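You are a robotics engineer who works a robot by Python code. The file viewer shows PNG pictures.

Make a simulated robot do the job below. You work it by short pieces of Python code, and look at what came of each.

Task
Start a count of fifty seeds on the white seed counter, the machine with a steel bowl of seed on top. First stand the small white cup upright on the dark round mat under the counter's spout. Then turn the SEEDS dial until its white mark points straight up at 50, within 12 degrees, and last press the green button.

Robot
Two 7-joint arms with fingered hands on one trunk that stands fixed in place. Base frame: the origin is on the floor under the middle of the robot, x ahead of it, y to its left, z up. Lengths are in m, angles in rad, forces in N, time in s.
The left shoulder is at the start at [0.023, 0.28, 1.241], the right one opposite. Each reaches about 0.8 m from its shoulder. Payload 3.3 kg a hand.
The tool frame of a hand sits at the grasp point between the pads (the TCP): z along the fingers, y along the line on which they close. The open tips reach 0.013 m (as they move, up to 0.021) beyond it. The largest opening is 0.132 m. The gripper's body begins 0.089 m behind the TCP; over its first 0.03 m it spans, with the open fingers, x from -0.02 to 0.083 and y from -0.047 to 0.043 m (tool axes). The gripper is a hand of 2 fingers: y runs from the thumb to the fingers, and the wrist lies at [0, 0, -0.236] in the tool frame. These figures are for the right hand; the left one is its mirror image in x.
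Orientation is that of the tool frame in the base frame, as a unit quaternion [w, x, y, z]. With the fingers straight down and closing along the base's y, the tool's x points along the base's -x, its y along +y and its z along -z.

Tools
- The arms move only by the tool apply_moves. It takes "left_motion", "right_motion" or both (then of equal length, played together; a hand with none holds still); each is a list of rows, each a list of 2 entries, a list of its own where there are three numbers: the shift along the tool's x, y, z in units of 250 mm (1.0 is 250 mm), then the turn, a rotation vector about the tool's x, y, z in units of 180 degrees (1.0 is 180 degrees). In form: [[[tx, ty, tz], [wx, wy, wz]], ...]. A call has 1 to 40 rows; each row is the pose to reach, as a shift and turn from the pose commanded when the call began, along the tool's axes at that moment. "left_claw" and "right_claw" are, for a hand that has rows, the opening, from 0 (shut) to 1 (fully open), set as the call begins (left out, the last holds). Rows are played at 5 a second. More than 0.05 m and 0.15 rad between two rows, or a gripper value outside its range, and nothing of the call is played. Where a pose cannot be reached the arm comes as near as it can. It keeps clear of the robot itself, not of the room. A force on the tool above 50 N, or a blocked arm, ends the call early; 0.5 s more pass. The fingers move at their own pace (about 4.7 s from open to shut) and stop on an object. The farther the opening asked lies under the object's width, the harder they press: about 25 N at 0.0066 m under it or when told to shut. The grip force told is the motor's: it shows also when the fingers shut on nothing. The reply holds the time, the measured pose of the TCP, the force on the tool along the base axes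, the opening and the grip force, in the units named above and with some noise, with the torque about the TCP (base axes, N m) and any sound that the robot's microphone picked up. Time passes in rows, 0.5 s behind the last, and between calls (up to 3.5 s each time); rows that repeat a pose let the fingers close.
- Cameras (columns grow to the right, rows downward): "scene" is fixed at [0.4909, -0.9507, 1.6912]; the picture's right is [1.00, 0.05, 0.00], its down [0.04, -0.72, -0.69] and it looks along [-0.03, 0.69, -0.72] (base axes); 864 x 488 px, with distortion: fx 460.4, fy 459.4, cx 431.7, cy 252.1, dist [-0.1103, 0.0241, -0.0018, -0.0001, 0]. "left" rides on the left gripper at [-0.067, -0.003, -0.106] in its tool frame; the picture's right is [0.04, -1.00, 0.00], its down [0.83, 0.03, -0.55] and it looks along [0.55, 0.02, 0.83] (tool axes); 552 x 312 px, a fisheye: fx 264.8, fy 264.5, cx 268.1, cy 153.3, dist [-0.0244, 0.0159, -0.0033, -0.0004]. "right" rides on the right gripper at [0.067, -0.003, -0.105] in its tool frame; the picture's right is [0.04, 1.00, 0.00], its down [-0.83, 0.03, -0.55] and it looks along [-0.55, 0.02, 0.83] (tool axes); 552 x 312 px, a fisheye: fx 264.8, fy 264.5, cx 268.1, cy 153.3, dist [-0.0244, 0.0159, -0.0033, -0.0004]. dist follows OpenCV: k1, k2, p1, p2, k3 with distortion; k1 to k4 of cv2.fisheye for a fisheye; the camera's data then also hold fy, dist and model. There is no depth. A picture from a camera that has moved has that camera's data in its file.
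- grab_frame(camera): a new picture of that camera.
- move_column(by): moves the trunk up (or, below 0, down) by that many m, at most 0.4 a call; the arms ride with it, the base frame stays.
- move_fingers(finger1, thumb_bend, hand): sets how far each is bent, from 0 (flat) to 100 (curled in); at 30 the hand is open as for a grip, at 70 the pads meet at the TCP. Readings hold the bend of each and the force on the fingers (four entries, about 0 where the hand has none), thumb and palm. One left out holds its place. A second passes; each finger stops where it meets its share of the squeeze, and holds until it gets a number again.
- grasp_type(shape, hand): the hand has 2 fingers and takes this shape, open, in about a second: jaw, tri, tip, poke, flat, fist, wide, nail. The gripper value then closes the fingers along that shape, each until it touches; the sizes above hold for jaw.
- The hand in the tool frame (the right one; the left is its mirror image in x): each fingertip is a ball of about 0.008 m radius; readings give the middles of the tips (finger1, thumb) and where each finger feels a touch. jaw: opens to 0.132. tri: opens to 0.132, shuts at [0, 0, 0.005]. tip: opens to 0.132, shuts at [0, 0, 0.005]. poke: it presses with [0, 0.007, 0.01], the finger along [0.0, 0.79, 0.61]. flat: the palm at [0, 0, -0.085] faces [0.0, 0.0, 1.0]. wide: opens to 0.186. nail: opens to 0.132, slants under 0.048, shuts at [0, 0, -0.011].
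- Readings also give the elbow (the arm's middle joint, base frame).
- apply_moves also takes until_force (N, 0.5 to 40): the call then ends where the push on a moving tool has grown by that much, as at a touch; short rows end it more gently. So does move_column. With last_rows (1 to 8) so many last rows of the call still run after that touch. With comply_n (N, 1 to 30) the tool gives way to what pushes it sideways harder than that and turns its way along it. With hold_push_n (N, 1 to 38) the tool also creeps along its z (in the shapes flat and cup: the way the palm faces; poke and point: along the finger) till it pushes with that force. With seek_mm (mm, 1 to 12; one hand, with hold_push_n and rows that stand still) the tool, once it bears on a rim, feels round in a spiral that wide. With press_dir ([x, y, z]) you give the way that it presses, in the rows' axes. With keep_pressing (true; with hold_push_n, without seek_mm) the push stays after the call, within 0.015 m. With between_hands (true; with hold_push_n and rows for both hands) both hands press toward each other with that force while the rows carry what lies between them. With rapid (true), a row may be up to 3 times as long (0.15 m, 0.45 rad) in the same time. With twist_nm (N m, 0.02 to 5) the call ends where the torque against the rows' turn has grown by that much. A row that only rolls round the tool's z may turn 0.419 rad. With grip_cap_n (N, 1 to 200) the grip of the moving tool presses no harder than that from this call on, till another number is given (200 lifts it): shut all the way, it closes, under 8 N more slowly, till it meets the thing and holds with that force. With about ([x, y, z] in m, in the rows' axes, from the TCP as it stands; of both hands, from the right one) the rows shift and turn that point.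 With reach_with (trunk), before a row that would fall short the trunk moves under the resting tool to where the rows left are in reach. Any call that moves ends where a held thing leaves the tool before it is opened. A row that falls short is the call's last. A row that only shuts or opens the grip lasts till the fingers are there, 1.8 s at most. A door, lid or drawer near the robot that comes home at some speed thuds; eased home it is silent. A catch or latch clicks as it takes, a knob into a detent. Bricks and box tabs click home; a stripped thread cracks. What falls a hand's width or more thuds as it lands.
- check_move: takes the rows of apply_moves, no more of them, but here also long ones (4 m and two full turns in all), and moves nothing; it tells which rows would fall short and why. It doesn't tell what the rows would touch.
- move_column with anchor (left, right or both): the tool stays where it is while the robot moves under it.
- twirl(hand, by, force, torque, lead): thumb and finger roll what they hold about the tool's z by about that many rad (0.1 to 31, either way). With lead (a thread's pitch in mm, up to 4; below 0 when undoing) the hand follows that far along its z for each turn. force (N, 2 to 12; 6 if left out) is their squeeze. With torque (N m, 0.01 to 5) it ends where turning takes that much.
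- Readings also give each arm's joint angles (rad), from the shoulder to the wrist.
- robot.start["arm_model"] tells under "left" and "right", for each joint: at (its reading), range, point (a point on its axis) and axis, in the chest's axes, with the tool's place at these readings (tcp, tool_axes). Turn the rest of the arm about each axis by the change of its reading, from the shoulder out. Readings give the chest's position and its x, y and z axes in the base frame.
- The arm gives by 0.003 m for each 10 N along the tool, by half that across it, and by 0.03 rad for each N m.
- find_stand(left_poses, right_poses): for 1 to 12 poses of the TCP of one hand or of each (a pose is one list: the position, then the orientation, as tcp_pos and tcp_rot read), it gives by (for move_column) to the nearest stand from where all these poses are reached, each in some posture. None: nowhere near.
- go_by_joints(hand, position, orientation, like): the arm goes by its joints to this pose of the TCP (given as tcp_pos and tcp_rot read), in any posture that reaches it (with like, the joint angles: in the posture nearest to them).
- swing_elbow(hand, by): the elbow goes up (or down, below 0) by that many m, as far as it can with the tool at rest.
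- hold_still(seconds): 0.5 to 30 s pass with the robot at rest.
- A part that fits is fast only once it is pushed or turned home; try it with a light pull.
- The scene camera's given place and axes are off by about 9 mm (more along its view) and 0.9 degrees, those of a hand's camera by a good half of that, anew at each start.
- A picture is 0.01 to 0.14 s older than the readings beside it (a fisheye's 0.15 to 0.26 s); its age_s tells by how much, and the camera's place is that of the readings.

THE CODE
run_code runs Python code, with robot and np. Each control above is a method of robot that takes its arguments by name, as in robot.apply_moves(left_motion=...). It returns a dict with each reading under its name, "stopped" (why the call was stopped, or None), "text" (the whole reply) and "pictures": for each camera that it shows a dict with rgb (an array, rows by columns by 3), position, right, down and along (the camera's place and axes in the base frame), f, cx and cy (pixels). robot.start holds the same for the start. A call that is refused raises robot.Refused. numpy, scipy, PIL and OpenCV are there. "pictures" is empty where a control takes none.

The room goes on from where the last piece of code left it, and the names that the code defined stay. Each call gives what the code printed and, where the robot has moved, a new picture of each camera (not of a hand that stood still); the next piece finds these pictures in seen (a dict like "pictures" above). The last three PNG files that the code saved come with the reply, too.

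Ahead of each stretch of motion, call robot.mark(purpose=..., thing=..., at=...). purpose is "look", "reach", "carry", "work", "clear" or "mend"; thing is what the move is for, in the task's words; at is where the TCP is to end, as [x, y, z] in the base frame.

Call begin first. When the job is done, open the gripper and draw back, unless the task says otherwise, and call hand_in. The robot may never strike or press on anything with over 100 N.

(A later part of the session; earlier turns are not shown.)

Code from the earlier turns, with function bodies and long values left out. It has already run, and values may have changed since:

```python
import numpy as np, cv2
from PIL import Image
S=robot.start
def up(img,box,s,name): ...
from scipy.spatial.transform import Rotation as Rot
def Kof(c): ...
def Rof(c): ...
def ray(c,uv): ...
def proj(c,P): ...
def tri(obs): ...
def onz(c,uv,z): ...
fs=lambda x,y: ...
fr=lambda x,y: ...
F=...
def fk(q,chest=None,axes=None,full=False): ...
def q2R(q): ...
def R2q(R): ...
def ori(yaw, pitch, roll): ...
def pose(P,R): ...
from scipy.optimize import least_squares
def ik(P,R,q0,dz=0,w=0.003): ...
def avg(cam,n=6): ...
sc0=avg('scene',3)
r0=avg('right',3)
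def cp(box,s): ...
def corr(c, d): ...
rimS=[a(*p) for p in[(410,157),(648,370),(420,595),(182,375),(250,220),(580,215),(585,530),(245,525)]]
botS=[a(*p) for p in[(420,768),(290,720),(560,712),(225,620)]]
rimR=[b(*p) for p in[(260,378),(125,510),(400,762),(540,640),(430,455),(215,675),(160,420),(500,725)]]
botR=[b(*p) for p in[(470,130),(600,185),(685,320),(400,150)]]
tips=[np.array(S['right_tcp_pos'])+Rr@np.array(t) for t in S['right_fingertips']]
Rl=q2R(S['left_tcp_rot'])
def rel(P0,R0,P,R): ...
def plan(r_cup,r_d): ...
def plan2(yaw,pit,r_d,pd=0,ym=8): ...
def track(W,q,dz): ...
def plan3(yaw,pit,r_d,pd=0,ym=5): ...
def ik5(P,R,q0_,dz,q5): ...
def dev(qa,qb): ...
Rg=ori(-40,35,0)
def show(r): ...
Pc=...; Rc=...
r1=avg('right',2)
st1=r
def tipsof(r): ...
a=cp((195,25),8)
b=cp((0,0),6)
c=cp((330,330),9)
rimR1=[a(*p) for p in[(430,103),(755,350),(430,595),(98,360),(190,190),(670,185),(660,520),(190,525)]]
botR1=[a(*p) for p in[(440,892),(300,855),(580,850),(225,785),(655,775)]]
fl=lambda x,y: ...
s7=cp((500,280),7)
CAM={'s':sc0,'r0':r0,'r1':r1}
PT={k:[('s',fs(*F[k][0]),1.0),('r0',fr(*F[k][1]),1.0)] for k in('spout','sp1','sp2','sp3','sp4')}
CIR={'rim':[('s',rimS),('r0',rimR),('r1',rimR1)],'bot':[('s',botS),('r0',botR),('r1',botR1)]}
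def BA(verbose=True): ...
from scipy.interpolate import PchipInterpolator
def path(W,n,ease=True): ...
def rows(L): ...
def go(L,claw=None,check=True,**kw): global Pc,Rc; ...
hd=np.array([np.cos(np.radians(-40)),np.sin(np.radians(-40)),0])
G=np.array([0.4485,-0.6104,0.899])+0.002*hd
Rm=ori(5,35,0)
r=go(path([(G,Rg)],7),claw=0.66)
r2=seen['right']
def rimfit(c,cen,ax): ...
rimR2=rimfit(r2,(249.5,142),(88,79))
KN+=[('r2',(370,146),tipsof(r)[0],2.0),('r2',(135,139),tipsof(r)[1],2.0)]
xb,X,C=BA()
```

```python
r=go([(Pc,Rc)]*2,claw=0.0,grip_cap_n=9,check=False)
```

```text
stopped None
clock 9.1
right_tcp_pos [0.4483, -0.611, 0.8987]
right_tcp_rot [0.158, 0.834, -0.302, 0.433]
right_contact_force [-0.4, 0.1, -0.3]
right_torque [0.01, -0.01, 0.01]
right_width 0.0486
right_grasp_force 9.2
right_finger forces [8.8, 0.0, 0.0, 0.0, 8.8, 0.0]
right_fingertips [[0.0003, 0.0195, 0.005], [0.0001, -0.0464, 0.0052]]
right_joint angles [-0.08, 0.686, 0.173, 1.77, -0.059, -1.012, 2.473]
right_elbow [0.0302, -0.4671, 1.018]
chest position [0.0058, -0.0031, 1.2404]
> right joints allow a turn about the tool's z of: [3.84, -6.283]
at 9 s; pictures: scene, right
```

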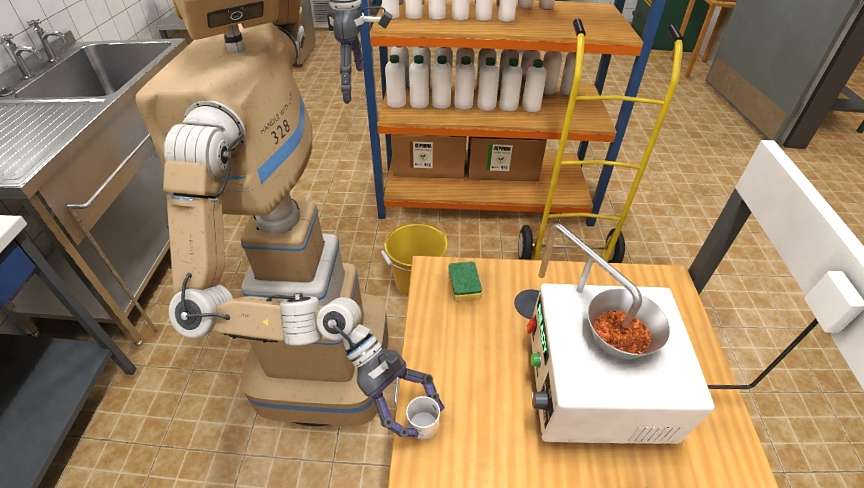

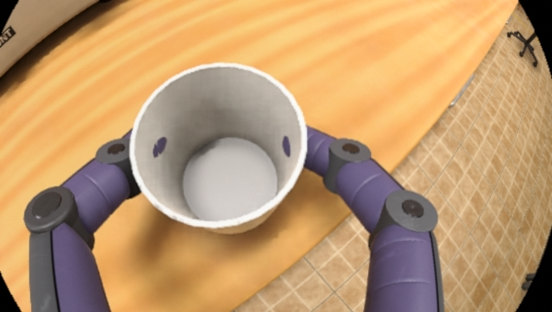

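```python
def HC(c): return corr(c,xb[6:12])
def cupfit(c,cen,ax,rad=0.0289):
    pts=rimfit(c,cen,ax);cc=HC(c);rays=[ray(cc,p) for p in pts]
    def f(v):
        n=np.array([v[3],v[4],1.]);n/=np.linalg.norm(n)
        return [np.linalg.norm(o+d*((v[:3]-o)@n)/(d@n)-v[:3])-rad for o,d in rays]
    s=least_squares(f,[*(Pc+[0,0,0.02]),0,0],loss='soft_l1',f_scale=0.0003);return s.x,np.abs(s.fun).max()
v,e=cupfit(seen['right'],(219,145),(86,80));print(v,e,Rc.T@(v[:3]-np.array(r['right_tcp_pos'])))
up(seen['scene']['rgb'],(350,350,460,460),8,'a.png')
```

```text
[ 0.4549 -0.601   0.9189 -0.0075 -0.0092] 0.00020735595680984945 [ 0.0157 -0.0119 -0.0127]
at 9 s; pictures: a.png
```

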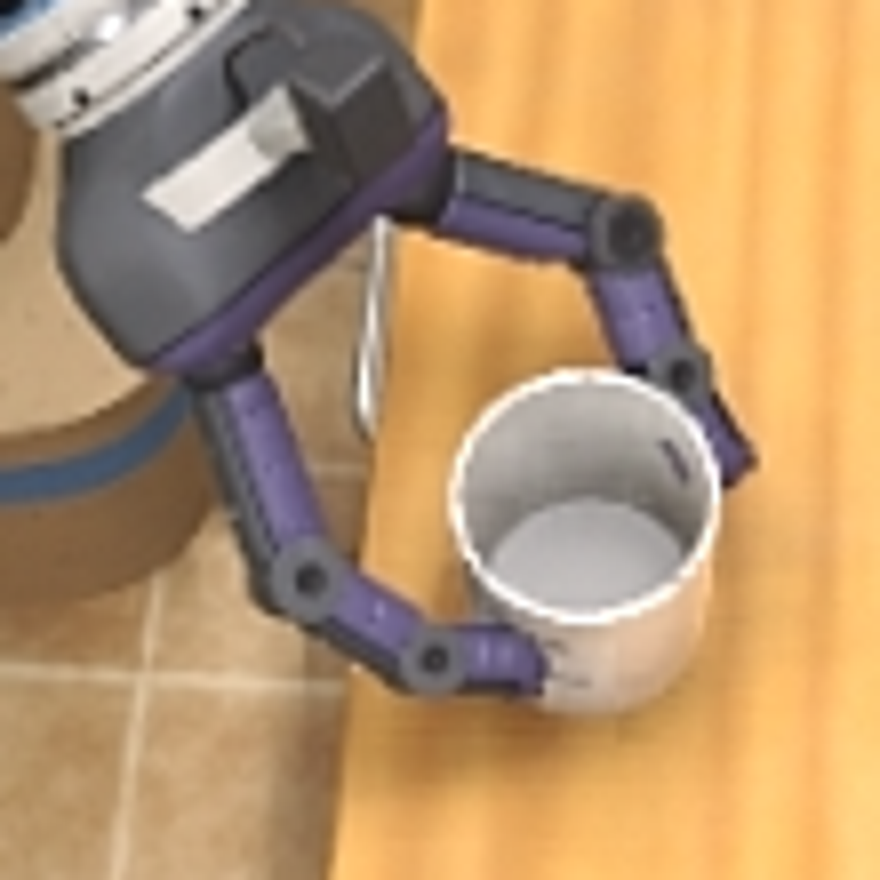

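```python
cupT=Rc.T@(v[:3]-np.array(r['right_tcp_pos']));print(r['right_bend'])
Rm=ori(0,35,0)
MAT=np.array([0.6812,-0.3031,0.863])
Pm=MAT+[0,0,0.058]-Rm@cupT;print(Pm)
robot.mark(purpose='carry',thing='small white cup',at=[float(v) for v in Pm])
r=go(path([(G+[0.003,0.005,0.03],Rg),((0.53,-0.46,0.945),ori(-17,35,0)),((0.625,-0.335,0.92),Rm)],16))
```

```text
[63.0, 48.0]
[ 0.6826 -0.315   0.9008]
stopped None
clock 12.7
right_tcp_pos [0.6248, -0.3332, 0.9203]
right_tcp_rot [-0.001, 0.888, 0.002, 0.46]
right_contact_force [0.6, -0.4, -0.6]
right_torque [0.01, -0.04, 0.01]
right_width 0.0486
right_grasp_force 9.0
right_finger forces [8.7, 0.1, 0.0, 0.0, 8.5, 0.0]
right_fingertips [[0.0003, 0.0195, 0.005], [0.0001, -0.0464, 0.0052]]
right_joint angles [0.49, 0.394, -0.206, 1.489, -0.384, -0.88, 2.246]
right_elbow [0.1711, -0.3875, 1.0113]
chest position [0.0071, -0.0031, 1.2409]
> right joints allow a turn about the tool's z of: [1.92, -6.283]
at 13 s; pictures: scene, right
```

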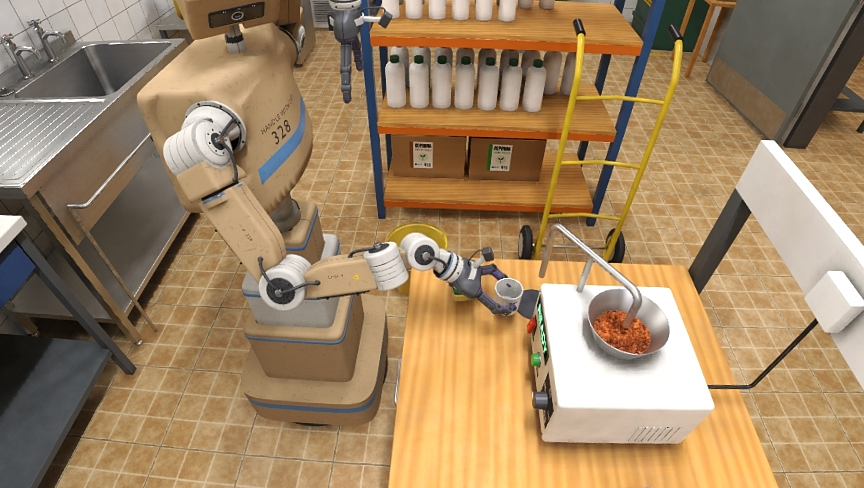

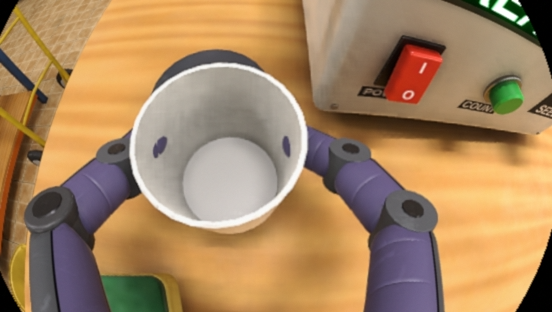

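```python
r3=avg('right',2);st3=r
def overlay(c,cc,pts,box,s,name,col=(255,0,0)):
    x0,y0,x1,y1=box
    im=np.array(Image.fromarray(c['rgb'][y0:y1,x0:x1]).resize(((x1-x0)*s,(y1-y0)*s),Image.BICUBIC))
    for u in proj(cc,pts): cv2.circle(im,(int((u[0]-x0+.5)*s),int((u[1]-y0+.5)*s)),2,col,-1)
    Image.fromarray(im).save(name)
def circ(c,rad,n=36): return [np.array(c)+rad*np.array([np.cos(t),np.sin(t),0]) for t in np.linspace(0,2*np.pi,n,endpoint=False)]
print([np.linalg.norm(onz(C['r0'],fr(*p),0.863)-MAT) for p in[(833,580),(997,568),(920,527),(905,621)]])
overlay(r3,HC(r3),circ(MAT,0.036),(130,20,310,130),6,'a.png')
overlay(r3,HC(r3),[X[k] for k in('green','O','screwBL')],(300,0,552,150),5,'b.png',(0,0,255))
overlay(seen['scene'],C['s'],circ(MAT,0.036),(440,210,590,340),7,'c.png')
```

```text
[np.float64(0.04292592933303734), np.float64(0.0447429574588547), np.float64(0.040826320140587624), np.float64(0.04766405727924273)]
at 13 s; pictures: a.png, b.png, c.png
```

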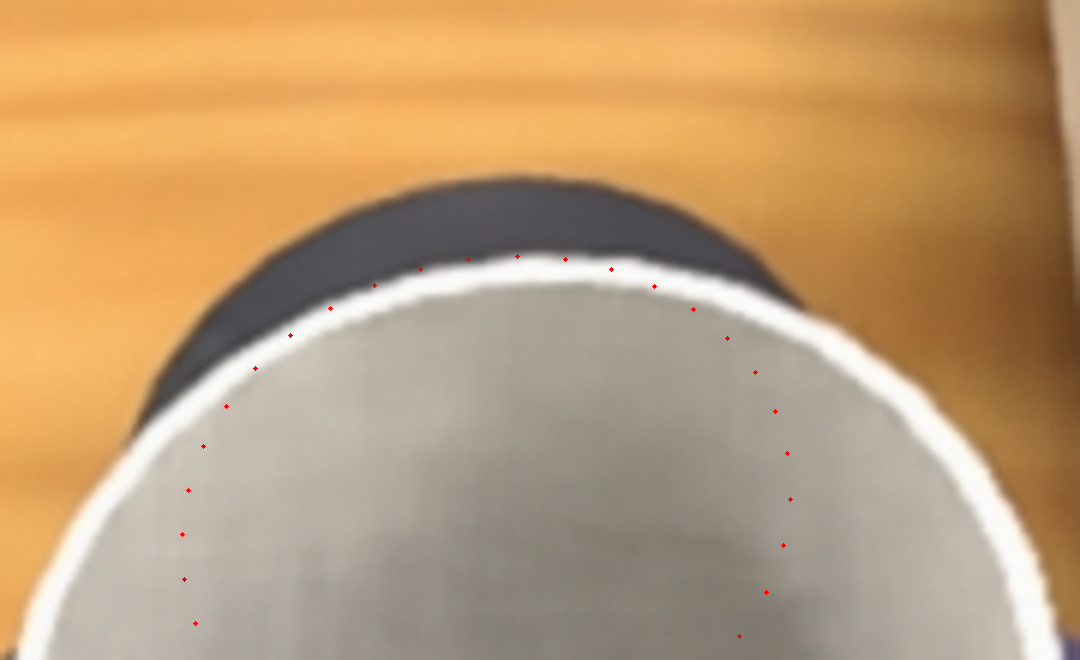

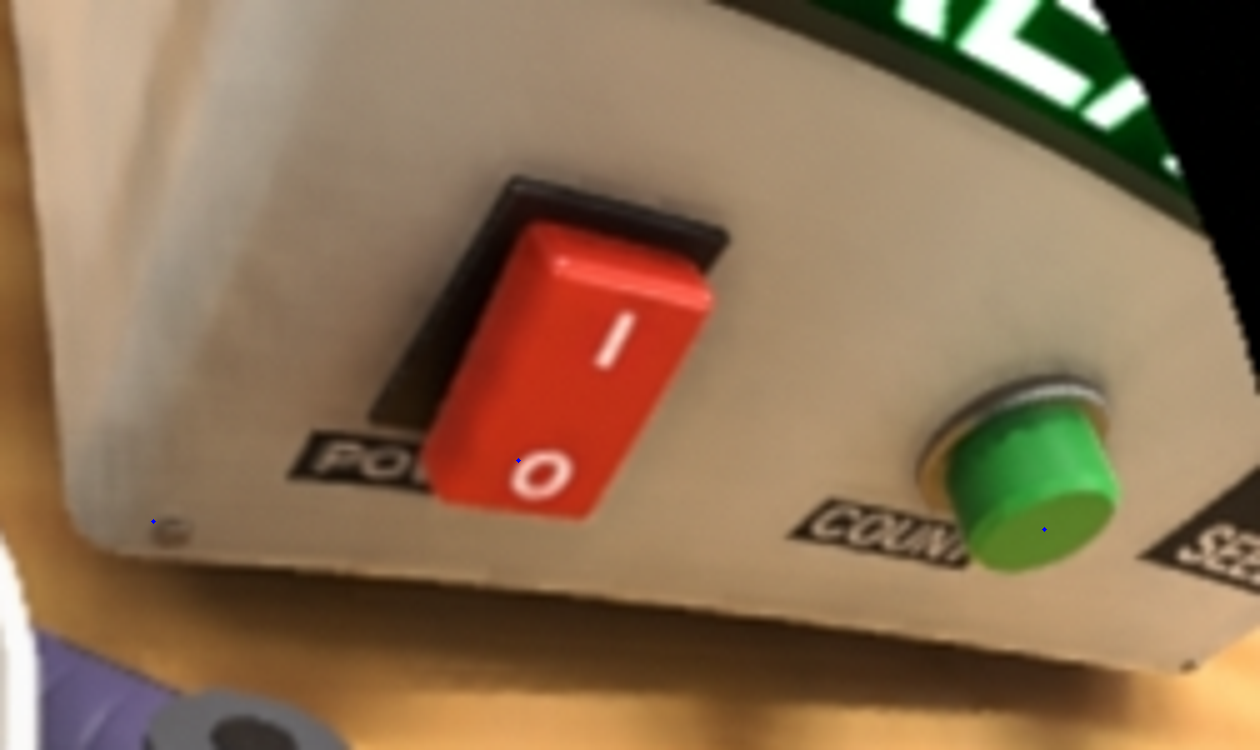

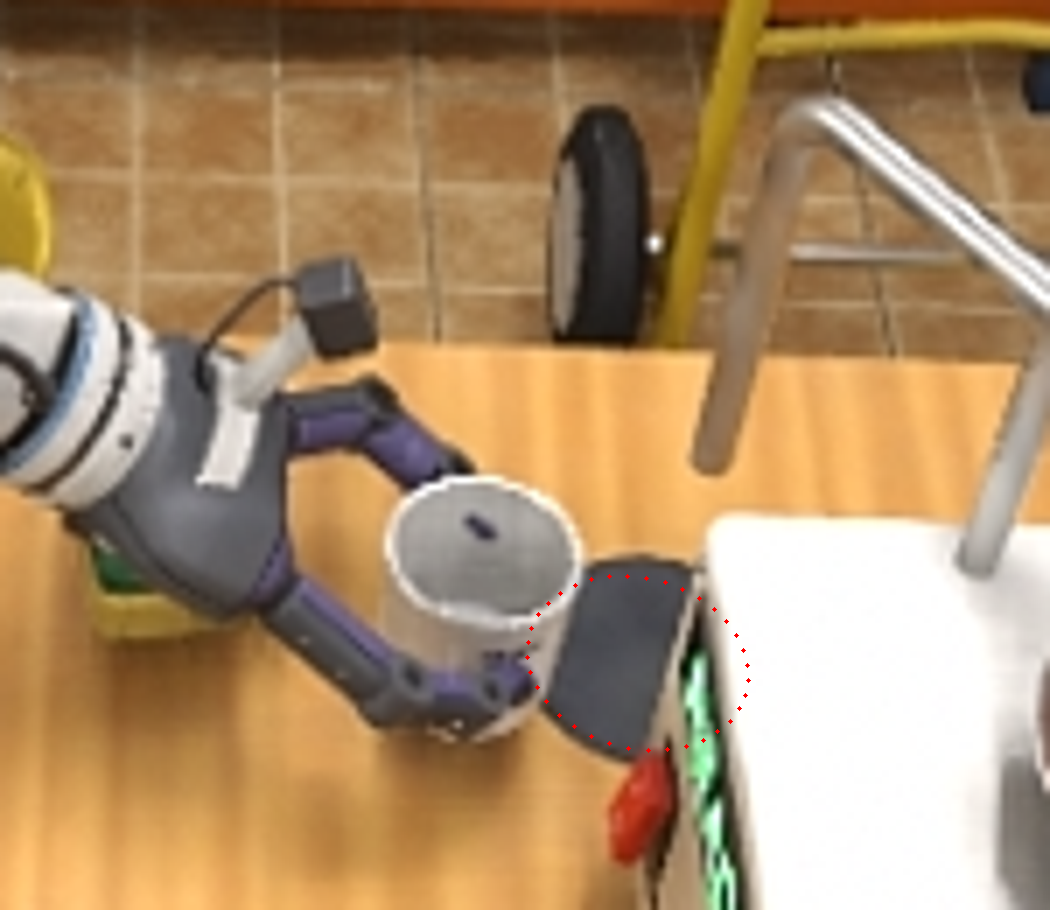

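```python
a=cp((130,20),6);b5=cp((300,0),5)
CAM['r3']=r3
PT['green'].append(('r3',b5(1040,525),0.7));PT['O'].append(('r3',b5(541,476),0.7));PT['screwBL'].append(('r3',b5(171,532),0.7))
PT['screwBR']=[('r0',fl(1060,497),0.5),('r3',b5(1188,665),1.0)]
PT['mat'][0]=('s',s7(228,167),2.0)
xb,X,C=BA()
arc=[a(*p) for p in[(135,435),(200,322),(320,228),(430,186),(530,175),(640,192),(740,245),(803,305)]]
P=np.array([onz(C['r3'],p,xb[16]+0.002)[:2] for p in arc])
print(least_squares(lambda v:np.linalg.norm(P-v[:2],axis=1)-v[2],[0.685,-0.3,0.044]).x)
v,e=cupfit(r3,(219,145),(86,80));print(v,e,Rc.T@(v[:3]-np.array(r['right_tcp_pos'])))
```

```text
cost 13.98896586063189 scene [-0.0072  0.0054 -0.0053  0.0124  0.0037 -0.0029] hand [ 0.0058  0.0007  0.0187  0.0034  0.0136 -0.0001] cup [ 0.4484 -0.61    0.9198  0.0289  0.8601  0.027 ]
spout [ 0.6887 -0.3018  0.9594] [[0.0, -0.1], [-0.1, -0.1]]
sp1 [ 0.5056 -0.3032  0.8892] [[0.0, -0.1], [-0.0, -0.0]]
sp2 [ 0.5679 -0.2913  0.8894] [[0.2, -0.6], [-0.3, -0.3]]
sp3 [ 0.5514 -0.1998  0.8898] [[0.1, -0.4], [-0.3, -0.2]]
sp4 [ 0.4902 -0.2119  0.8903] [[-0.1, 0.4], [0.2, 0.2]]
mat [ 0.6851 -0.303   0.8612] [[-0.1, 1.0], [0.0, 0.0]]
green [ 0.6562 -0.4903  0.9302] [[0.2, -0.4], [0.3, 0.1], [0.6, 0.2], [0.2, -0.0]]
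dial [ 0.646  -0.5855  0.9502] [[-0.1, 0.2], [0.1, 0.2]]
screwBL [ 0.6688 -0.3832  0.8835] [[-0.3, 0.0], [-0.1, -0.0], [-0.1, 0.1]]
O [ 0.6548 -0.4111  0.9225] [[-0.3, -0.1], [-0.1, 0.1], [-0.0, -0.1]]
count [ 0.6674 -0.4913  0.905 ] [[0.0, -0.1], [-0.0, -0.0]]
screwTR [ 0.6691 -0.6192  1.0074] [[0.0, 0.0], [-0.0, 0.1]]
screwBR [ 0.6703 -0.6205  0.8825] [[-0.0, 0.1], [-0.2, 0.2]]
[('s', [0.3, 0.0]), ('s', [0.4, 0.3]), ('s', [-0.5, -0.1]), ('s', [0.3, 0.4]), ('r0', [-0.3, -0.4]), ('r0', [-0.5, 0.9]), ('r1', [1.8, -1.1]), ('r1', [0.8, -0.3]), ('r2', [-1.3, 4.8]), ('r2', [-0.1, 4.1])]
[ 0.6884 -0.3015  0.0442]
[ 0.6201 -0.3243  0.94    0.0004 -0.0065] 0.00012892411578299678 [ 0.0134 -0.0089 -0.0151]
at 13 s; pictures: none, as the robot has not moved
```

```python
MAT=np.array([0.688,-0.302,0.862])
Pm=np.array([0.691,-0.3135,0.8995])
robot.mark(purpose='carry',thing='small white cup',at=[float(v) for v in Pm])
r=go(path([((0.665,-0.317,0.915),Rm),(Pm+[0,0,0.008],Rm)],6))
if not r['stopped']:
    r=go([(Pm+[0,0,dz],Rm) for dz in(0.006,0.004,0.002,0.0,-0.002,-0.004)],until_force=2.5,check=False)
```

```text
stopped None
clock 14.3
right_tcp_pos [0.6915, -0.3132, 0.9081]
right_tcp_rot [0.0, 0.888, 0.001, 0.461]
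right_contact_force [-0.3, 0.3, -1.1]
right_torque [0.05, 0.03, 0.02]
right_width 0.0486
right_grasp_force 9.0
right_finger forces [8.7, 0.0, 0.0, 0.0, 8.5, 0.0]
right_fingertips [[0.0003, 0.0195, 0.005], [0.0001, -0.0464, 0.0052]]
right_joint angles [0.737, 0.29, -0.349, 1.056, -0.243, -0.712, 2.143]
right_elbow [0.2294, -0.354, 1.044]
chest position [0.0074, -0.003, 1.2412]
> right joints allow a turn about the tool's z of: [2.269, -6.283]
stopped stopped in row 6 (right hand): the force on the tool changed by as much as was asked; the commanded pose now lies on the row's line, as far along as the tool got
clock 16.1
right_tcp_pos [0.6903, -0.3132, 0.8993]
right_tcp_rot [0.0, 0.888, 0.001, 0.461]
right_contact_force [-0.5, -0.2, 1.0]
right_torque [-0.02, -0.02, -0.01]
right_width 0.0486
right_grasp_force 8.7
right_finger forces [8.9, 0.1, 0.0, 0.0, 8.6, 0.0]
right_fingertips [[0.0003, 0.0195, 0.005], [0.0001, -0.0464, 0.0052]]
right_joint angles [0.731, 0.283, -0.354, 1.031, -0.225, -0.686, 2.129]
right_elbow [0.2287, -0.3528, 1.0476]
chest position [0.0073, -0.0029, 1.2412]
> right joints allow a turn about the tool's z of: [2.269, -6.283]
> stopped in row 6 (right hand): the force on the tool changed by as much as was asked; the commanded pose now lies on the row's line, as far along as the tool got
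at 16 s; pictures: scene, right
```

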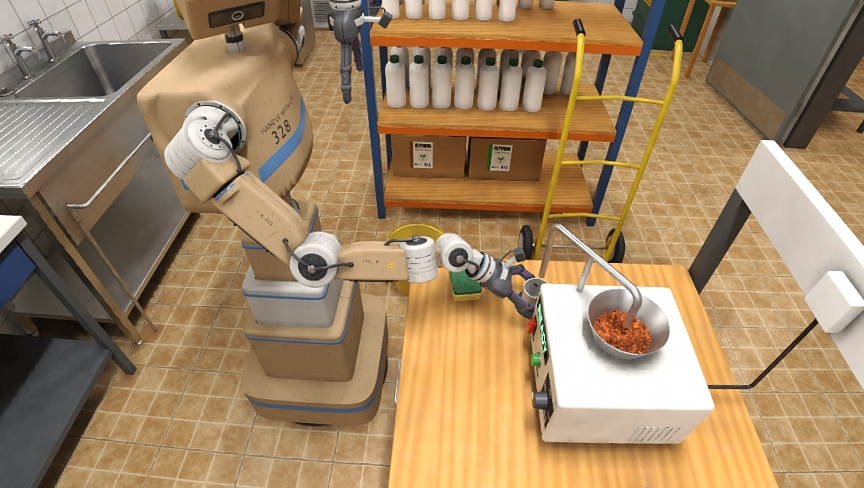

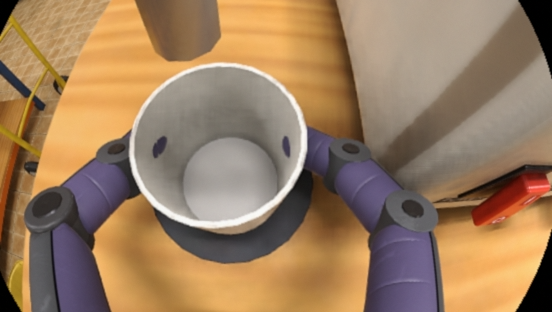

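```python
cc=HC(seen['right'])
P=np.array([onz(cc,p,0.862)[:2] for p in[(154,212),(180,247),(232,263),(285,243),(312,190)]])
print('mat',least_squares(lambda v:np.linalg.norm(P-v[:2],axis=1)-v[2],[0.685,-0.3,0.044]).x,'cup',cupfit(seen['right'],(219,145),(86,80)))
robot.mark(purpose='clear',thing='small white cup',at=[0.62,-0.318,0.95])
r=robot.move_fingers(finger1=56.5,thumb_bend=41,hand='right');show(r)
```

```text
mat [ 0.689  -0.3019  0.0446] cup (array([ 0.6872, -0.3026,  0.9195, -0.0055, -0.0044]), np.float64(0.0002827474999408282))
stopped None
clock 17.2
right_tcp_pos [0.6905, -0.3128, 0.8992]
right_tcp_rot [-0.001, 0.888, 0.001, 0.461]
right_contact_force [0.1, 2.1, 0.2]
right_torque [0.0, 0.0, -0.05]
right_width 0.0744
right_grasp_force 0.9
right_finger forces [1.1, 0.0, 0.1, 0.1, 0.0, 0.1]
right_fingertips [[-0.0003, 0.0304, 0.0057], [-0.0001, -0.0577, 0.0049]]
right_joint angles [0.733, 0.283, -0.354, 1.03, -0.223, -0.686, 2.129]
right_elbow [0.2287, -0.3528, 1.0476]
chest position [0.0074, -0.0028, 1.2412]
at 17 s; pictures: scene, right
```

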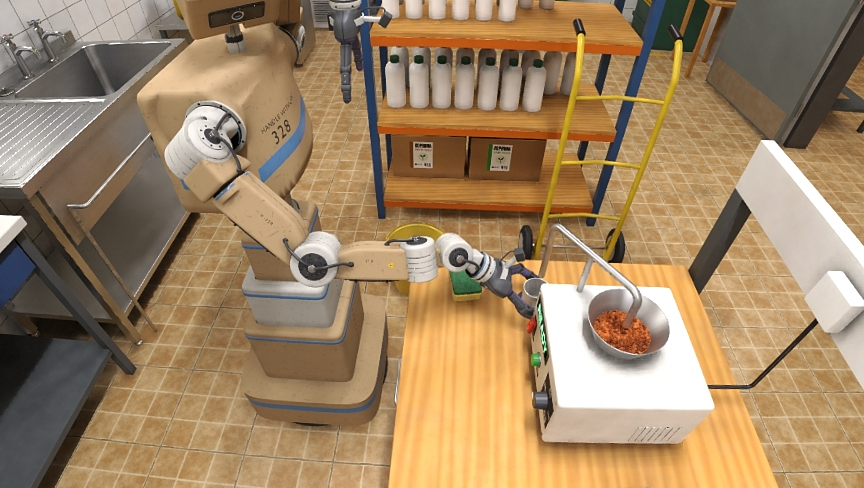

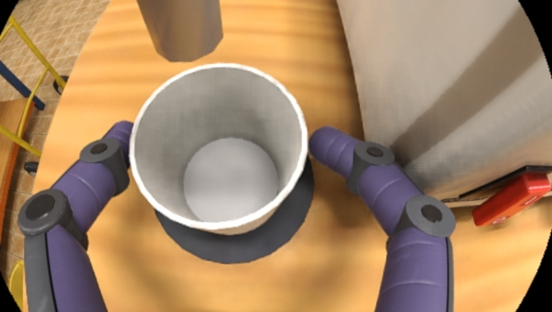

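```python
Pc=np.array([0.691,-0.3135,0.899]);Rc=Rm
D=np.array([0.646,-0.5855,0.950]);B=np.array([0.656,-0.4903,0.930])
for dz in(0,0.05,0.1):
  for r0_ in(-90,-45,0):
    u=np.array([0,0,dz])
    W=[((0.62,-0.312,0.935),Rm),(np.array((0.585,-0.45,0.95))+u,ori(0,18,r0_/2)),(D+u-[0.05,0,0],ori(0,0,r0_)),(D+u+[0.008,0,0],ori(0,0,r0_)),(D+u+[0.008,0,0],ori(0,0,r0_+50)),(D+u+[0.008,0,0],ori(0,0,r0_+100)),(D+u-[0.04,0,0],ori(0,0,r0_+90)),(B+u-[0.04,0,0],ori(0,12,r0_+90)),(B+u,ori(0,12,r0_+90))]
    print(dz,r0_,robot.check_move(right_motion=rows(W))['text'].split('\n')[0])
    if r0_==-45:
        for qq,e,el in track([(Pc,Rc)]+W,np.array(r['right_joint angles']),0): print('   ',np.round(qq,2),round(e,4),np.round(el-u,2))
```

```text
0 -90 right hand would fall short: row 4, 5, 6 (row 4: the arm is stretched; short by 0.018 m and 0.0 rad; another posture of the arm reaches the last pose; with reach_with the robot looks for a place from which the rows are in reach)
0 -45 right hand would fall short: row 4, 5, 6 (row 4: the arm is stretched; short by 0.017 m and 0.0 rad; another posture of the arm reaches the last pose; with reach_with the robot looks for a place from which the rows are in reach)
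    [ 0.74  0.28 -0.36  0.99 -0.22 -0.66  2.12] 0.0 [ 0.23 -0.35  1.05]
    [ 0.5   0.37 -0.23  1.54 -0.36 -0.95  2.25] 0.0 [ 0.17 -0.38  1.01]
    [ 0.2   0.72 -0.13  1.57 -0.21 -0.37  1.96] 0.0 [ 0.09 -0.47  1.03]
    [ 0.43  0.76 -0.27  0.78 -0.03  0.49  1.56] 0.0 [ 0.14 -0.47  1.05]
    [ 0.86  0.61 -0.57  0.2  -0.    0.69  1.59] 0.0127 [ 0.22 -0.43  1.09]
    [ 0.86  0.61 -0.57  0.2  -0.    0.69  2.46] 0.0127 [ 0.22 -0.43  1.09]
    [ 0.86  0.61 -0.3   0.2  -0.27  0.65  3.  ] 0.0146 [ 0.22 -0.44  1.1 ]
    [ 0.86  0.68  0.07  0.03 -0.71  0.65  2.31] 0.0002 [ 0.21 -0.46  1.11]
    [ 0.83  0.52  0.88  0.03 -0.82 -0.03  1.65] 0.0439 [ 0.21 -0.44  1.09]
    [ 0.92  0.47  0.82  0.03 -0.69 -0.02  1.67] 0.0219 [ 0.23 -0.43  1.1 ]
0 0 right hand would fall short: row 4, 5, 6, 7, 8, 9 (row 4: the arm is stretched; short by 0.017 m and 0.0 rad; another posture of the arm reaches the last pose; with reach_with the robot looks for a place from which the rows are in reach)
0.05 -90 every row is in reach
0.05 -45 every row is in reach
    [ 0.74  0.28 -0.36  0.99 -0.22 -0.66  2.12] 0.0 [ 0.23 -0.35  1.  ]
    [ 0.5   0.37 -0.23  1.54 -0.36 -0.95  2.25] 0.0 [ 0.17 -0.38  0.96]
    [ 0.23  0.75 -0.04  1.69 -0.36 -0.49  2.05] 0.0 [ 0.1  -0.48  0.99]
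    [ 0.34  0.82 -0.13  1.04 -0.12  0.31  1.57] 0.0 [ 0.11 -0.49  1.01]
    [ 0.76  0.72 -0.35  0.54 -0.18  0.48  1.47] 0.0 [ 0.2  -0.46  1.04]
    [ 0.82  0.67 -0.07  0.4  -0.46  0.47  1.99] 0.0 [ 0.21 -0.46  1.05]
    [ 0.92  0.66 -0.04  0.23 -0.55  0.51  2.72] 0.0001 [ 0.22 -0.46  1.07]
    [ 0.85  0.69  0.97  0.03 -0.98 -0.03  1.69] 0.0103 [ 0.19 -0.48  1.06]
    [ 0.93  0.58  0.72  0.03 -0.85 -0.03  1.8 ] 0.0654 [ 0.22 -0.46  1.06]
    [ 1.01  0.52  0.65  0.03 -0.71 -0.02  1.83] 0.0428 [ 0.24 -0.44  1.08]
0.05 0 right hand would fall short: row 6, 7, 8, 9 (row 6: joint 7 at its end (1 is at the shoulder); short by 0.001 m and 0.401 rad; another posture of the arm reaches the last pose; with reach_with the robot looks for a place from which the rows are in reach)
0.1 -90 every row is in reach
0.1 -45 every row is in reach
    [ 0.74  0.28 -0.36  0.99 -0.22 -0.66  2.12] 0.0 [ 0.23 -0.35  0.95]
    [ 0.5   0.37 -0.23  1.54 -0.36 -0.95  2.25] 0.0 [ 0.17 -0.38  0.91]
    [ 0.31  0.76  0.05  1.76 -0.55 -0.59  2.15] 0.0 [ 0.11 -0.48  0.95]
    [ 0.31  0.86  0.02  1.2  -0.24  0.17  1.58] 0.0 [ 0.11 -0.5   0.97]
    [ 0.67  0.78 -0.18  0.82 -0.29  0.27  1.46] 0.0 [ 0.17 -0.48  0.99]
    [ 0.69  0.68  0.13  0.75 -0.53  0.19  2.03] 0.0 [ 0.19 -0.47  0.98]
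    [ 0.75  0.59  0.44  0.65 -0.72  0.06  2.59] 0.0 [ 0.2  -0.45  0.98]
    [ 0.49  0.57  0.56  1.05 -0.75 -0.02  2.6 ] 0.0 [ 0.15 -0.45  0.94]
    [ 0.43  0.39  0.46  1.45 -0.68 -0.47  2.73] 0.0 [ 0.15 -0.4   0.91]
    [ 0.57  0.39  0.38  1.23 -0.6  -0.43  2.63] 0.0 [ 0.18 -0.4   0.93]
0.1 0 every row is in reach
at 17 s; pictures: scene
```

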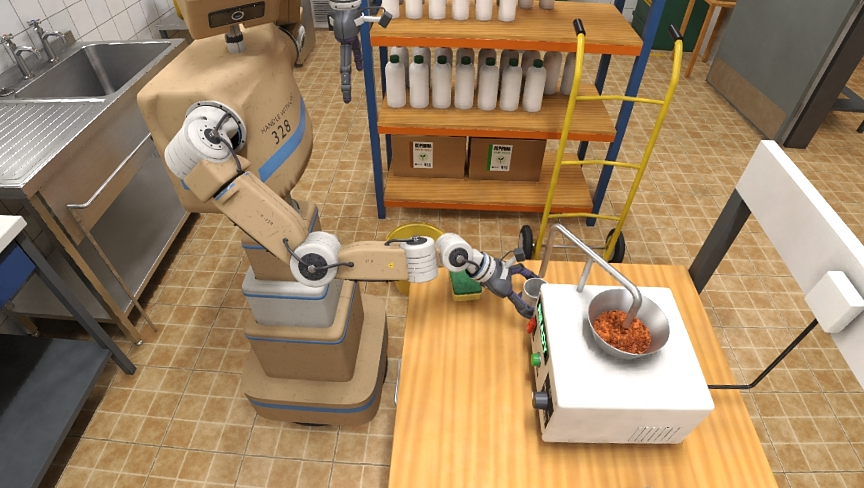

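```python
robot.mark(purpose='clear',thing='small white cup',at=[0.615,-0.313,0.945])
r=go(path([((0.665,-0.312,0.912),Rm),((0.615,-0.313,0.945),Rm)],6))
cupPic=r['pictures']
assert not r['stopped']
robot.mark(purpose='reach',thing='SEEDS dial',at=[0.654,-0.5855,0.95])
r=robot.move_column(by=-0.09,anchor='right');show(r);print(r['chest axes'])
Pc,Rc=np.array(r['right_tcp_pos']),q2R(r['right_tcp_rot'])
assert not r['stopped']
Rd=ori(0,0,-85)
r=go(path([((0.585,-0.44,0.96),ori(0,18,-40)),(D-[0.045,0,0],Rd)],17),claw=0.42)
```

```text
stopped None
clock 18.8
right_tcp_pos [0.6153, -0.313, 0.9439]
right_tcp_rot [-0.001, 0.888, 0.001, 0.461]
right_contact_force [0.1, 0.5, 0.0]
right_torque [-0.02, -0.01, 0.01]
right_width 0.0742
right_grasp_force 0.1
right_finger forces [0.0, 0.0, 0.0, 0.0, 0.0, 0.0]
right_fingertips [[-0.0004, 0.0309, 0.0051], [-0.0001, -0.0577, 0.0049]]
right_joint angles [0.487, 0.363, -0.192, 1.607, -0.421, -1.004, 2.278]
right_elbow [0.1747, -0.3809, 1.0089]
chest position [0.0068, -0.0033, 1.2409]
> right joints allow a turn about the tool's z of: [1.745, -6.283]
stopped None
clock 20.7
right_tcp_pos [0.6146, -0.313, 0.9464]
right_tcp_rot [-0.001, 0.888, 0.001, 0.461]
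right_contact_force [-0.2, 0.2, -0.1]
right_torque [0.04, -0.01, -0.01]
right_width 0.0742
right_grasp_force 0.1
right_finger forces [0.0, 0.0, 0.0, 0.1, 0.0, 0.0]
right_fingertips [[-0.0004, 0.0309, 0.0051], [-0.0001, -0.0577, 0.0049]]
right_joint angles [0.665, 0.166, 0.143, 1.717, -0.892, -1.306, 2.361]
right_elbow [0.2202, -0.3303, 0.9361]
chest position [0.0132, -0.0022, 1.1502]
[[0.9991, 0.0, -0.0427], [0.0, 1.0, 0.0016], [0.0427, -0.0016, 0.9991]]
stopped None
clock 24.5
right_tcp_pos [0.6007, -0.5851, 0.9481]
right_tcp_rot [0.478, 0.522, 0.476, 0.521]
right_contact_force [0.2, -0.1, -0.3]
right_torque [-0.01, 0.0, 0.0]
right_width 0.0546
right_grasp_force 0.1
right_finger forces [0.0, 0.0, 0.0, 0.0, 0.1, 0.1]
right_fingertips [[0.0, 0.0361, 0.0049], [0.0006, -0.0369, 0.0052]]
right_joint angles [0.319, 0.792, 0.124, 1.196, -0.319, 0.162, 0.78]
right_elbow [0.1129, -0.4899, 0.9645]
chest position [0.0113, -0.0019, 1.1505]
> right joints allow a turn about the tool's z of: [6.283, -4.538]
at 25 s; pictures: scene, right, left
```

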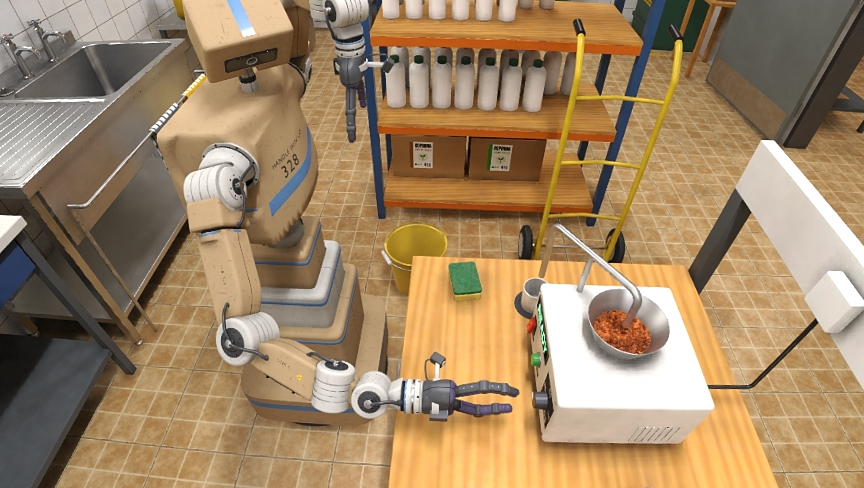

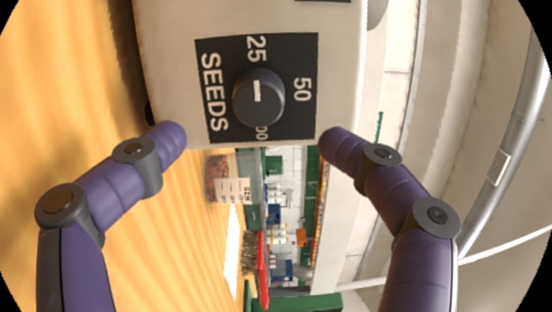

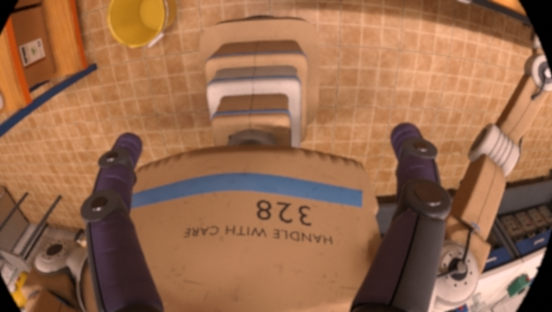

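```python
r4=avg('right',3);st4=r
def rect(c,cc,x,cy_,cz,half=0.045,n=900,name='b.png'):
    ys=cy_+np.linspace(half,-half,n);zs=cz+np.linspace(half,-half,n)
    Y,Z=np.meshgrid(ys[::5],zs[::5]);
    ys=cy_+np.linspace(half,-half,181);zs=cz+np.linspace(half,-half,181);Y,Z=np.meshgrid(ys,zs)
    uv=proj(cc,np.stack([np.full(Y.size,x),Y.ravel(),Z.ravel()],1)).reshape(181,181,2).astype(np.float32)
    from scipy.ndimage import zoom
    uv=np.stack([zoom(uv[...,i],n/181,order=1) for i in(0,1)],-1)
    im=cv2.remap(c['rgb'],uv[...,0],uv[...,1],cv2.INTER_CUBIC);o=im.copy()
    cv2.line(o,(n//2,0),(n//2,n),(255,0,0),1);cv2.line(o,(0,n//2),(n,n//2),(255,0,0),1)
    Image.fromarray(o).save(name);return im
up(r4['rgb'],(185,20,330,155),7,'a.png')
rect(r4,HC(r4),0.646,D[1],D[2],name='b.png')
rect(r4,HC(r4),0.6685,D[1],D[2],name='c.png')
```

```text
at 25 s; pictures: a.png, b.png, c.png
```

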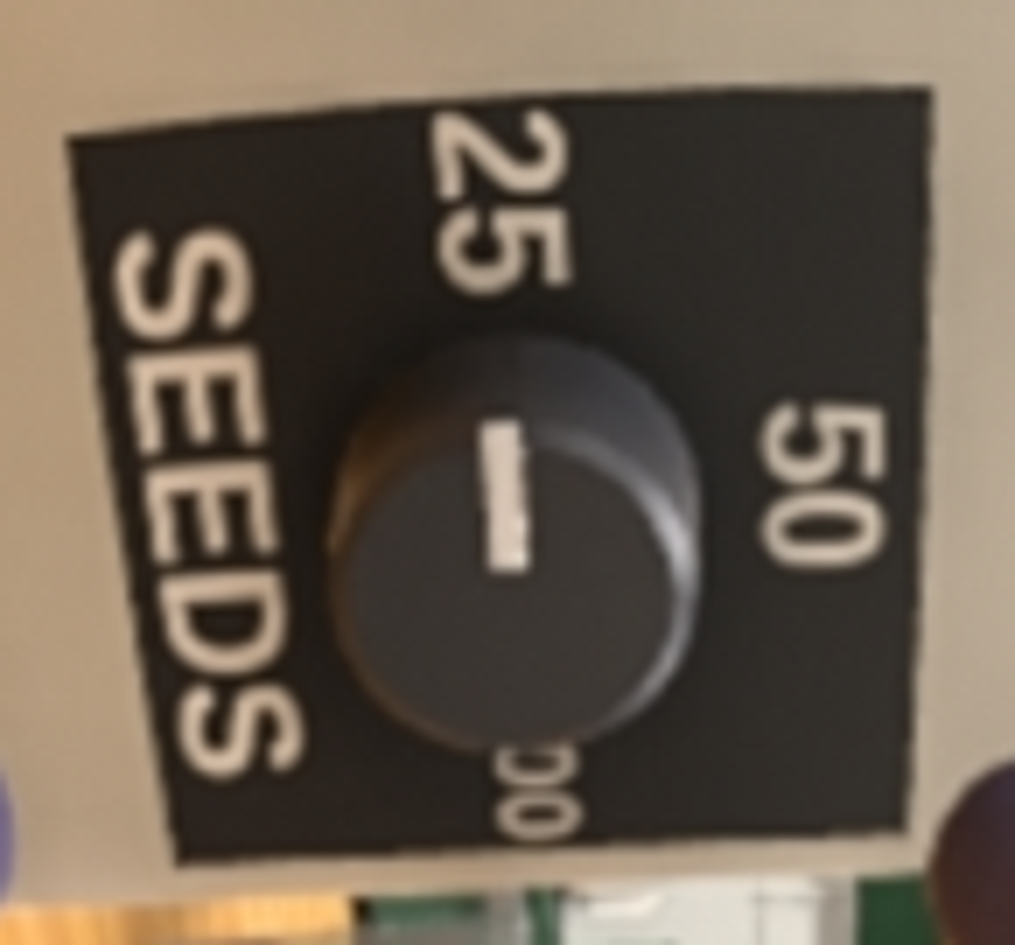

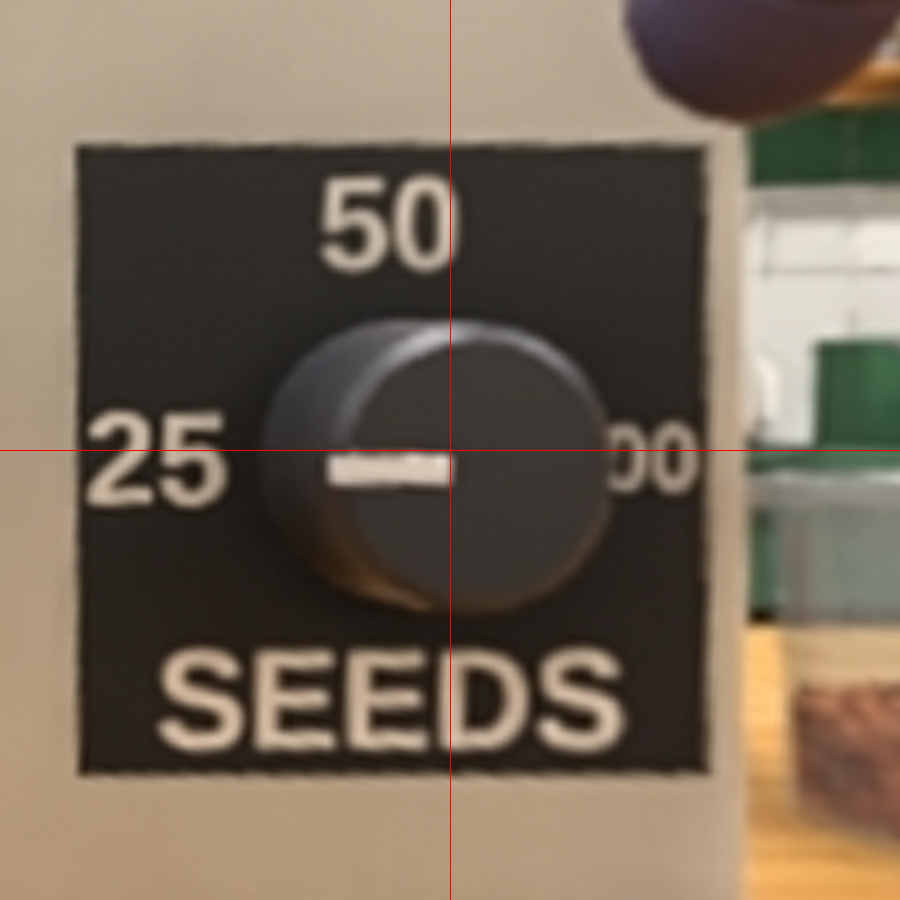

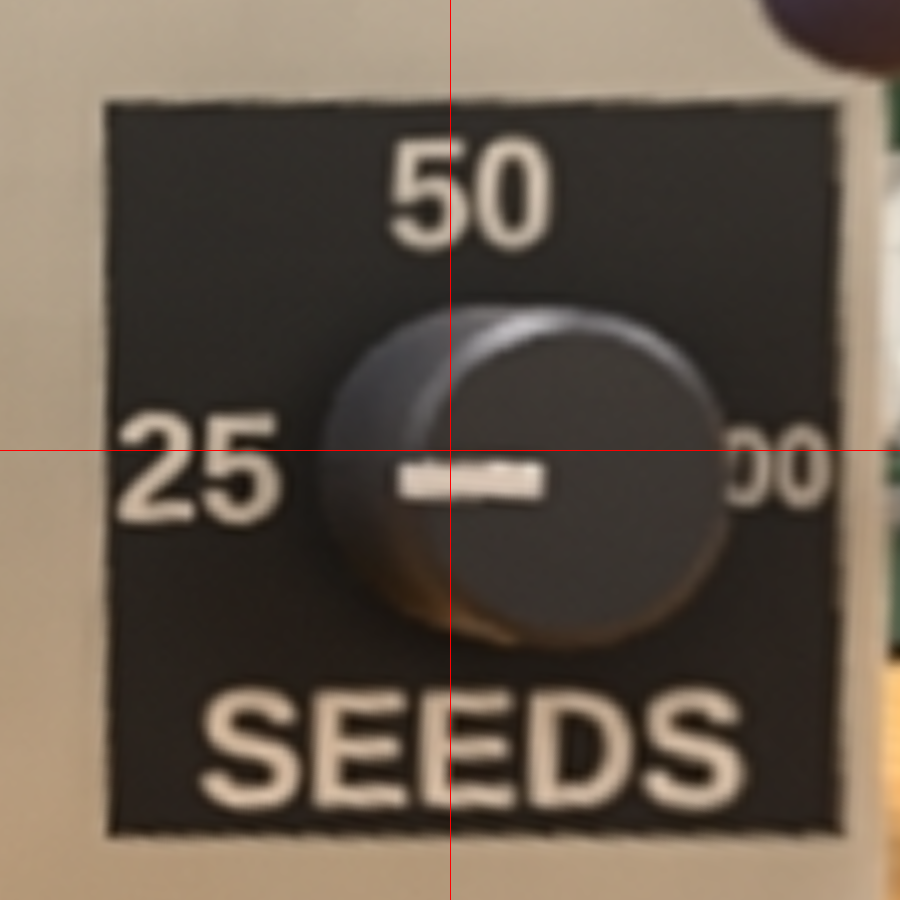

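```python
Pc,Rc=np.array(r['right_tcp_pos']),q2R(r['right_tcp_rot'])
D=np.array([0.646,-0.5877,0.9483]);Pd=np.array([0.651,D[1],D[2]])
robot.mark(purpose='reach',thing='SEEDS dial',at=[float(v) for v in Pd])
r=go(path([(Pd,Rd)],5),claw=0.33)
print(np.array(r['right_tcp_pos'])-Pd)
if not r['stopped'] and np.linalg.norm(r['right_contact_force'])<3 and np.linalg.norm(np.array(r['right_tcp_pos'])-Pd)<0.0025:
    r=go([(Pc,Rc)]*2,claw=0.0,grip_cap_n=15,check=False)
```

```text
stopped None
clock 26.0
right_tcp_pos [0.6518, -0.5877, 0.949]
right_tcp_rot [0.479, 0.519, 0.478, 0.522]
right_contact_force [-0.4, -0.4, -0.7]
right_torque [0.04, 0.01, -0.01]
right_width 0.0431
right_grasp_force 0.2
right_finger forces [0.1, 0.0, 0.0, 0.0, 0.0, 0.1]
right_fingertips [[0.0006, 0.0292, 0.0052], [0.0, -0.0309, 0.0048]]
right_joint angles [0.625, 0.75, -0.052, 0.867, -0.347, 0.251, 0.677]
right_elbow [0.1673, -0.4771, 0.9869]
chest position [0.0116, -0.0018, 1.1505]
> right joints allow a turn about the tool's z of: [5.934, -5.411]
[0.0008 0.     0.0007]
stopped None
clock 27.3
right_tcp_pos [0.6527, -0.5871, 0.9484]
right_tcp_rot [0.48, 0.519, 0.478, 0.521]
right_contact_force [2.3, -0.5, -0.5]
right_torque [0.05, 0.0, 0.02]
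right_width 0.026
right_grasp_force 15.4
right_finger forces [13.0, 0.1, 0.0, 0.0, 12.8, 0.0]
right_fingertips [[-0.0002, 0.0218, 0.0049], [-0.0002, -0.0182, 0.0043]]
right_joint angles [0.628, 0.749, -0.054, 0.864, -0.346, 0.25, 0.675]
right_elbow [0.1714, -0.4768, 0.9891]
chest position [0.0132, -0.0038, 1.1496]
> right joints allow a turn about the tool's z of: [5.934, -5.411]
at 27 s; pictures: scene, right
```

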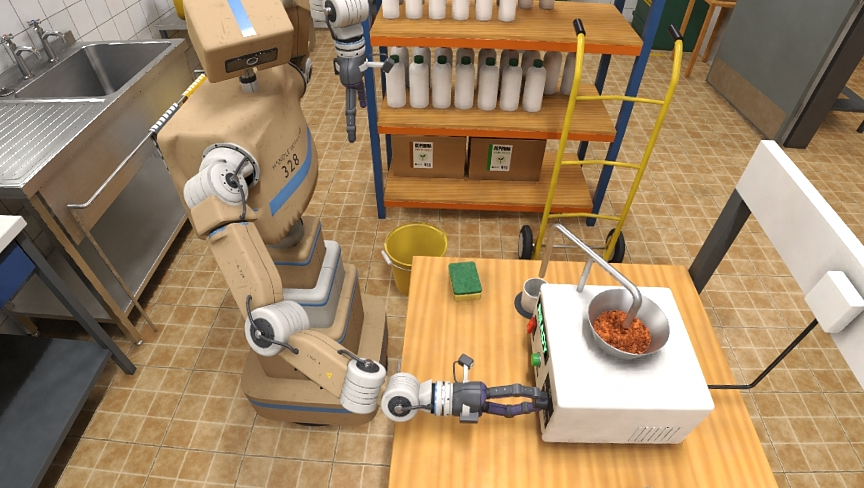

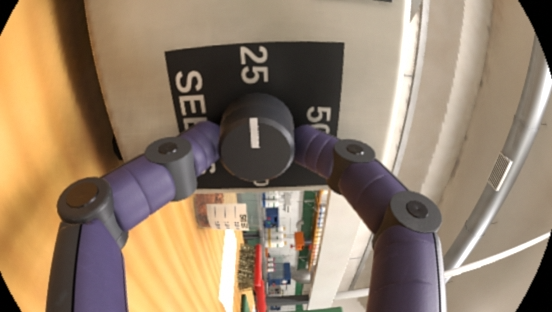

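```python
def onx(c,uv,x):
    o,d=ray(c,uv);return o+d*(x-o[0])/d[0]
def markang(c,name='b.png'):
    im=rect(c,HC(c),0.646,D[1],D[2],name=name)
    g=im.astype(float).min(2);yy,xx=np.mgrid[:900,:900]
    m=((g>130)&(np.hypot(xx-450,yy-450)<170)).astype(np.uint8)
    n,lab,stt,cen=cv2.connectedComponentsWithStats(m);k=1+np.argmax(stt[1:,4])
    p=np.stack([xx[lab==k],yy[lab==k]],1).astype(float);mu=p.mean(0);d=np.linalg.svd(p-mu,full_matrices=False)[2][0]
    if d@(mu-450)<0:d=-d
    return np.degrees(np.arctan2(d[0],-d[1])),mu,mu-d*83
print(markang(seen['right']))
ax=Pc+Rc@np.array([0,0.0016,0])
n=12;t=np.arange(1,n+1)/n;t=0.6*t+0.4*(1-np.cos(np.pi*t))/2
L=[]
for u in t:
    R=Rc@Rot.from_rotvec([0,0,np.radians(90.5)*u]).as_matrix();L.append((ax-R@np.array([0,0.0016,0]),R))
robot.mark(purpose='work',thing='SEEDS dial',at=[float(v) for v in L[-1][0]])
r=go(L,twist_nm=0.8)
print(markang(robot.grab_frame(camera='right')['pictures']['right']))
```

```text
(np.float64(-89.80627805921472), array([345.8207, 430.2861]), array([428.8203, 430.5667]))
stopped None
clock 30.1
right_tcp_pos [0.6538, -0.5848, 0.9478]
right_tcp_rot [-0.036, 0.708, -0.031, 0.705]
right_contact_force [0.6, 3.3, -1.4]
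right_torque [-0.02, 0.01, 0.04]
right_width 0.026
right_grasp_force 15.0
right_finger forces [12.6, 0.0, 0.0, 0.0, 16.4, 0.0]
right_fingertips [[0.0005, 0.02, 0.0057], [0.0001, -0.0199, 0.0052]]
right_joint angles [0.721, 0.571, 0.511, 0.723, -0.75, 0.031, 1.71]
right_elbow [0.1983, -0.4505, 0.9834]
chest position [0.0138, -0.0021, 1.1503]
> right joints allow a turn about the tool's z of: [4.363, -6.283]
> heard: click
(np.float64(1.6204479152448126), array([436.5968, 364.3648]), array([434.2497, 447.3316]))
at 30 s; pictures: scene, right, b.png
```

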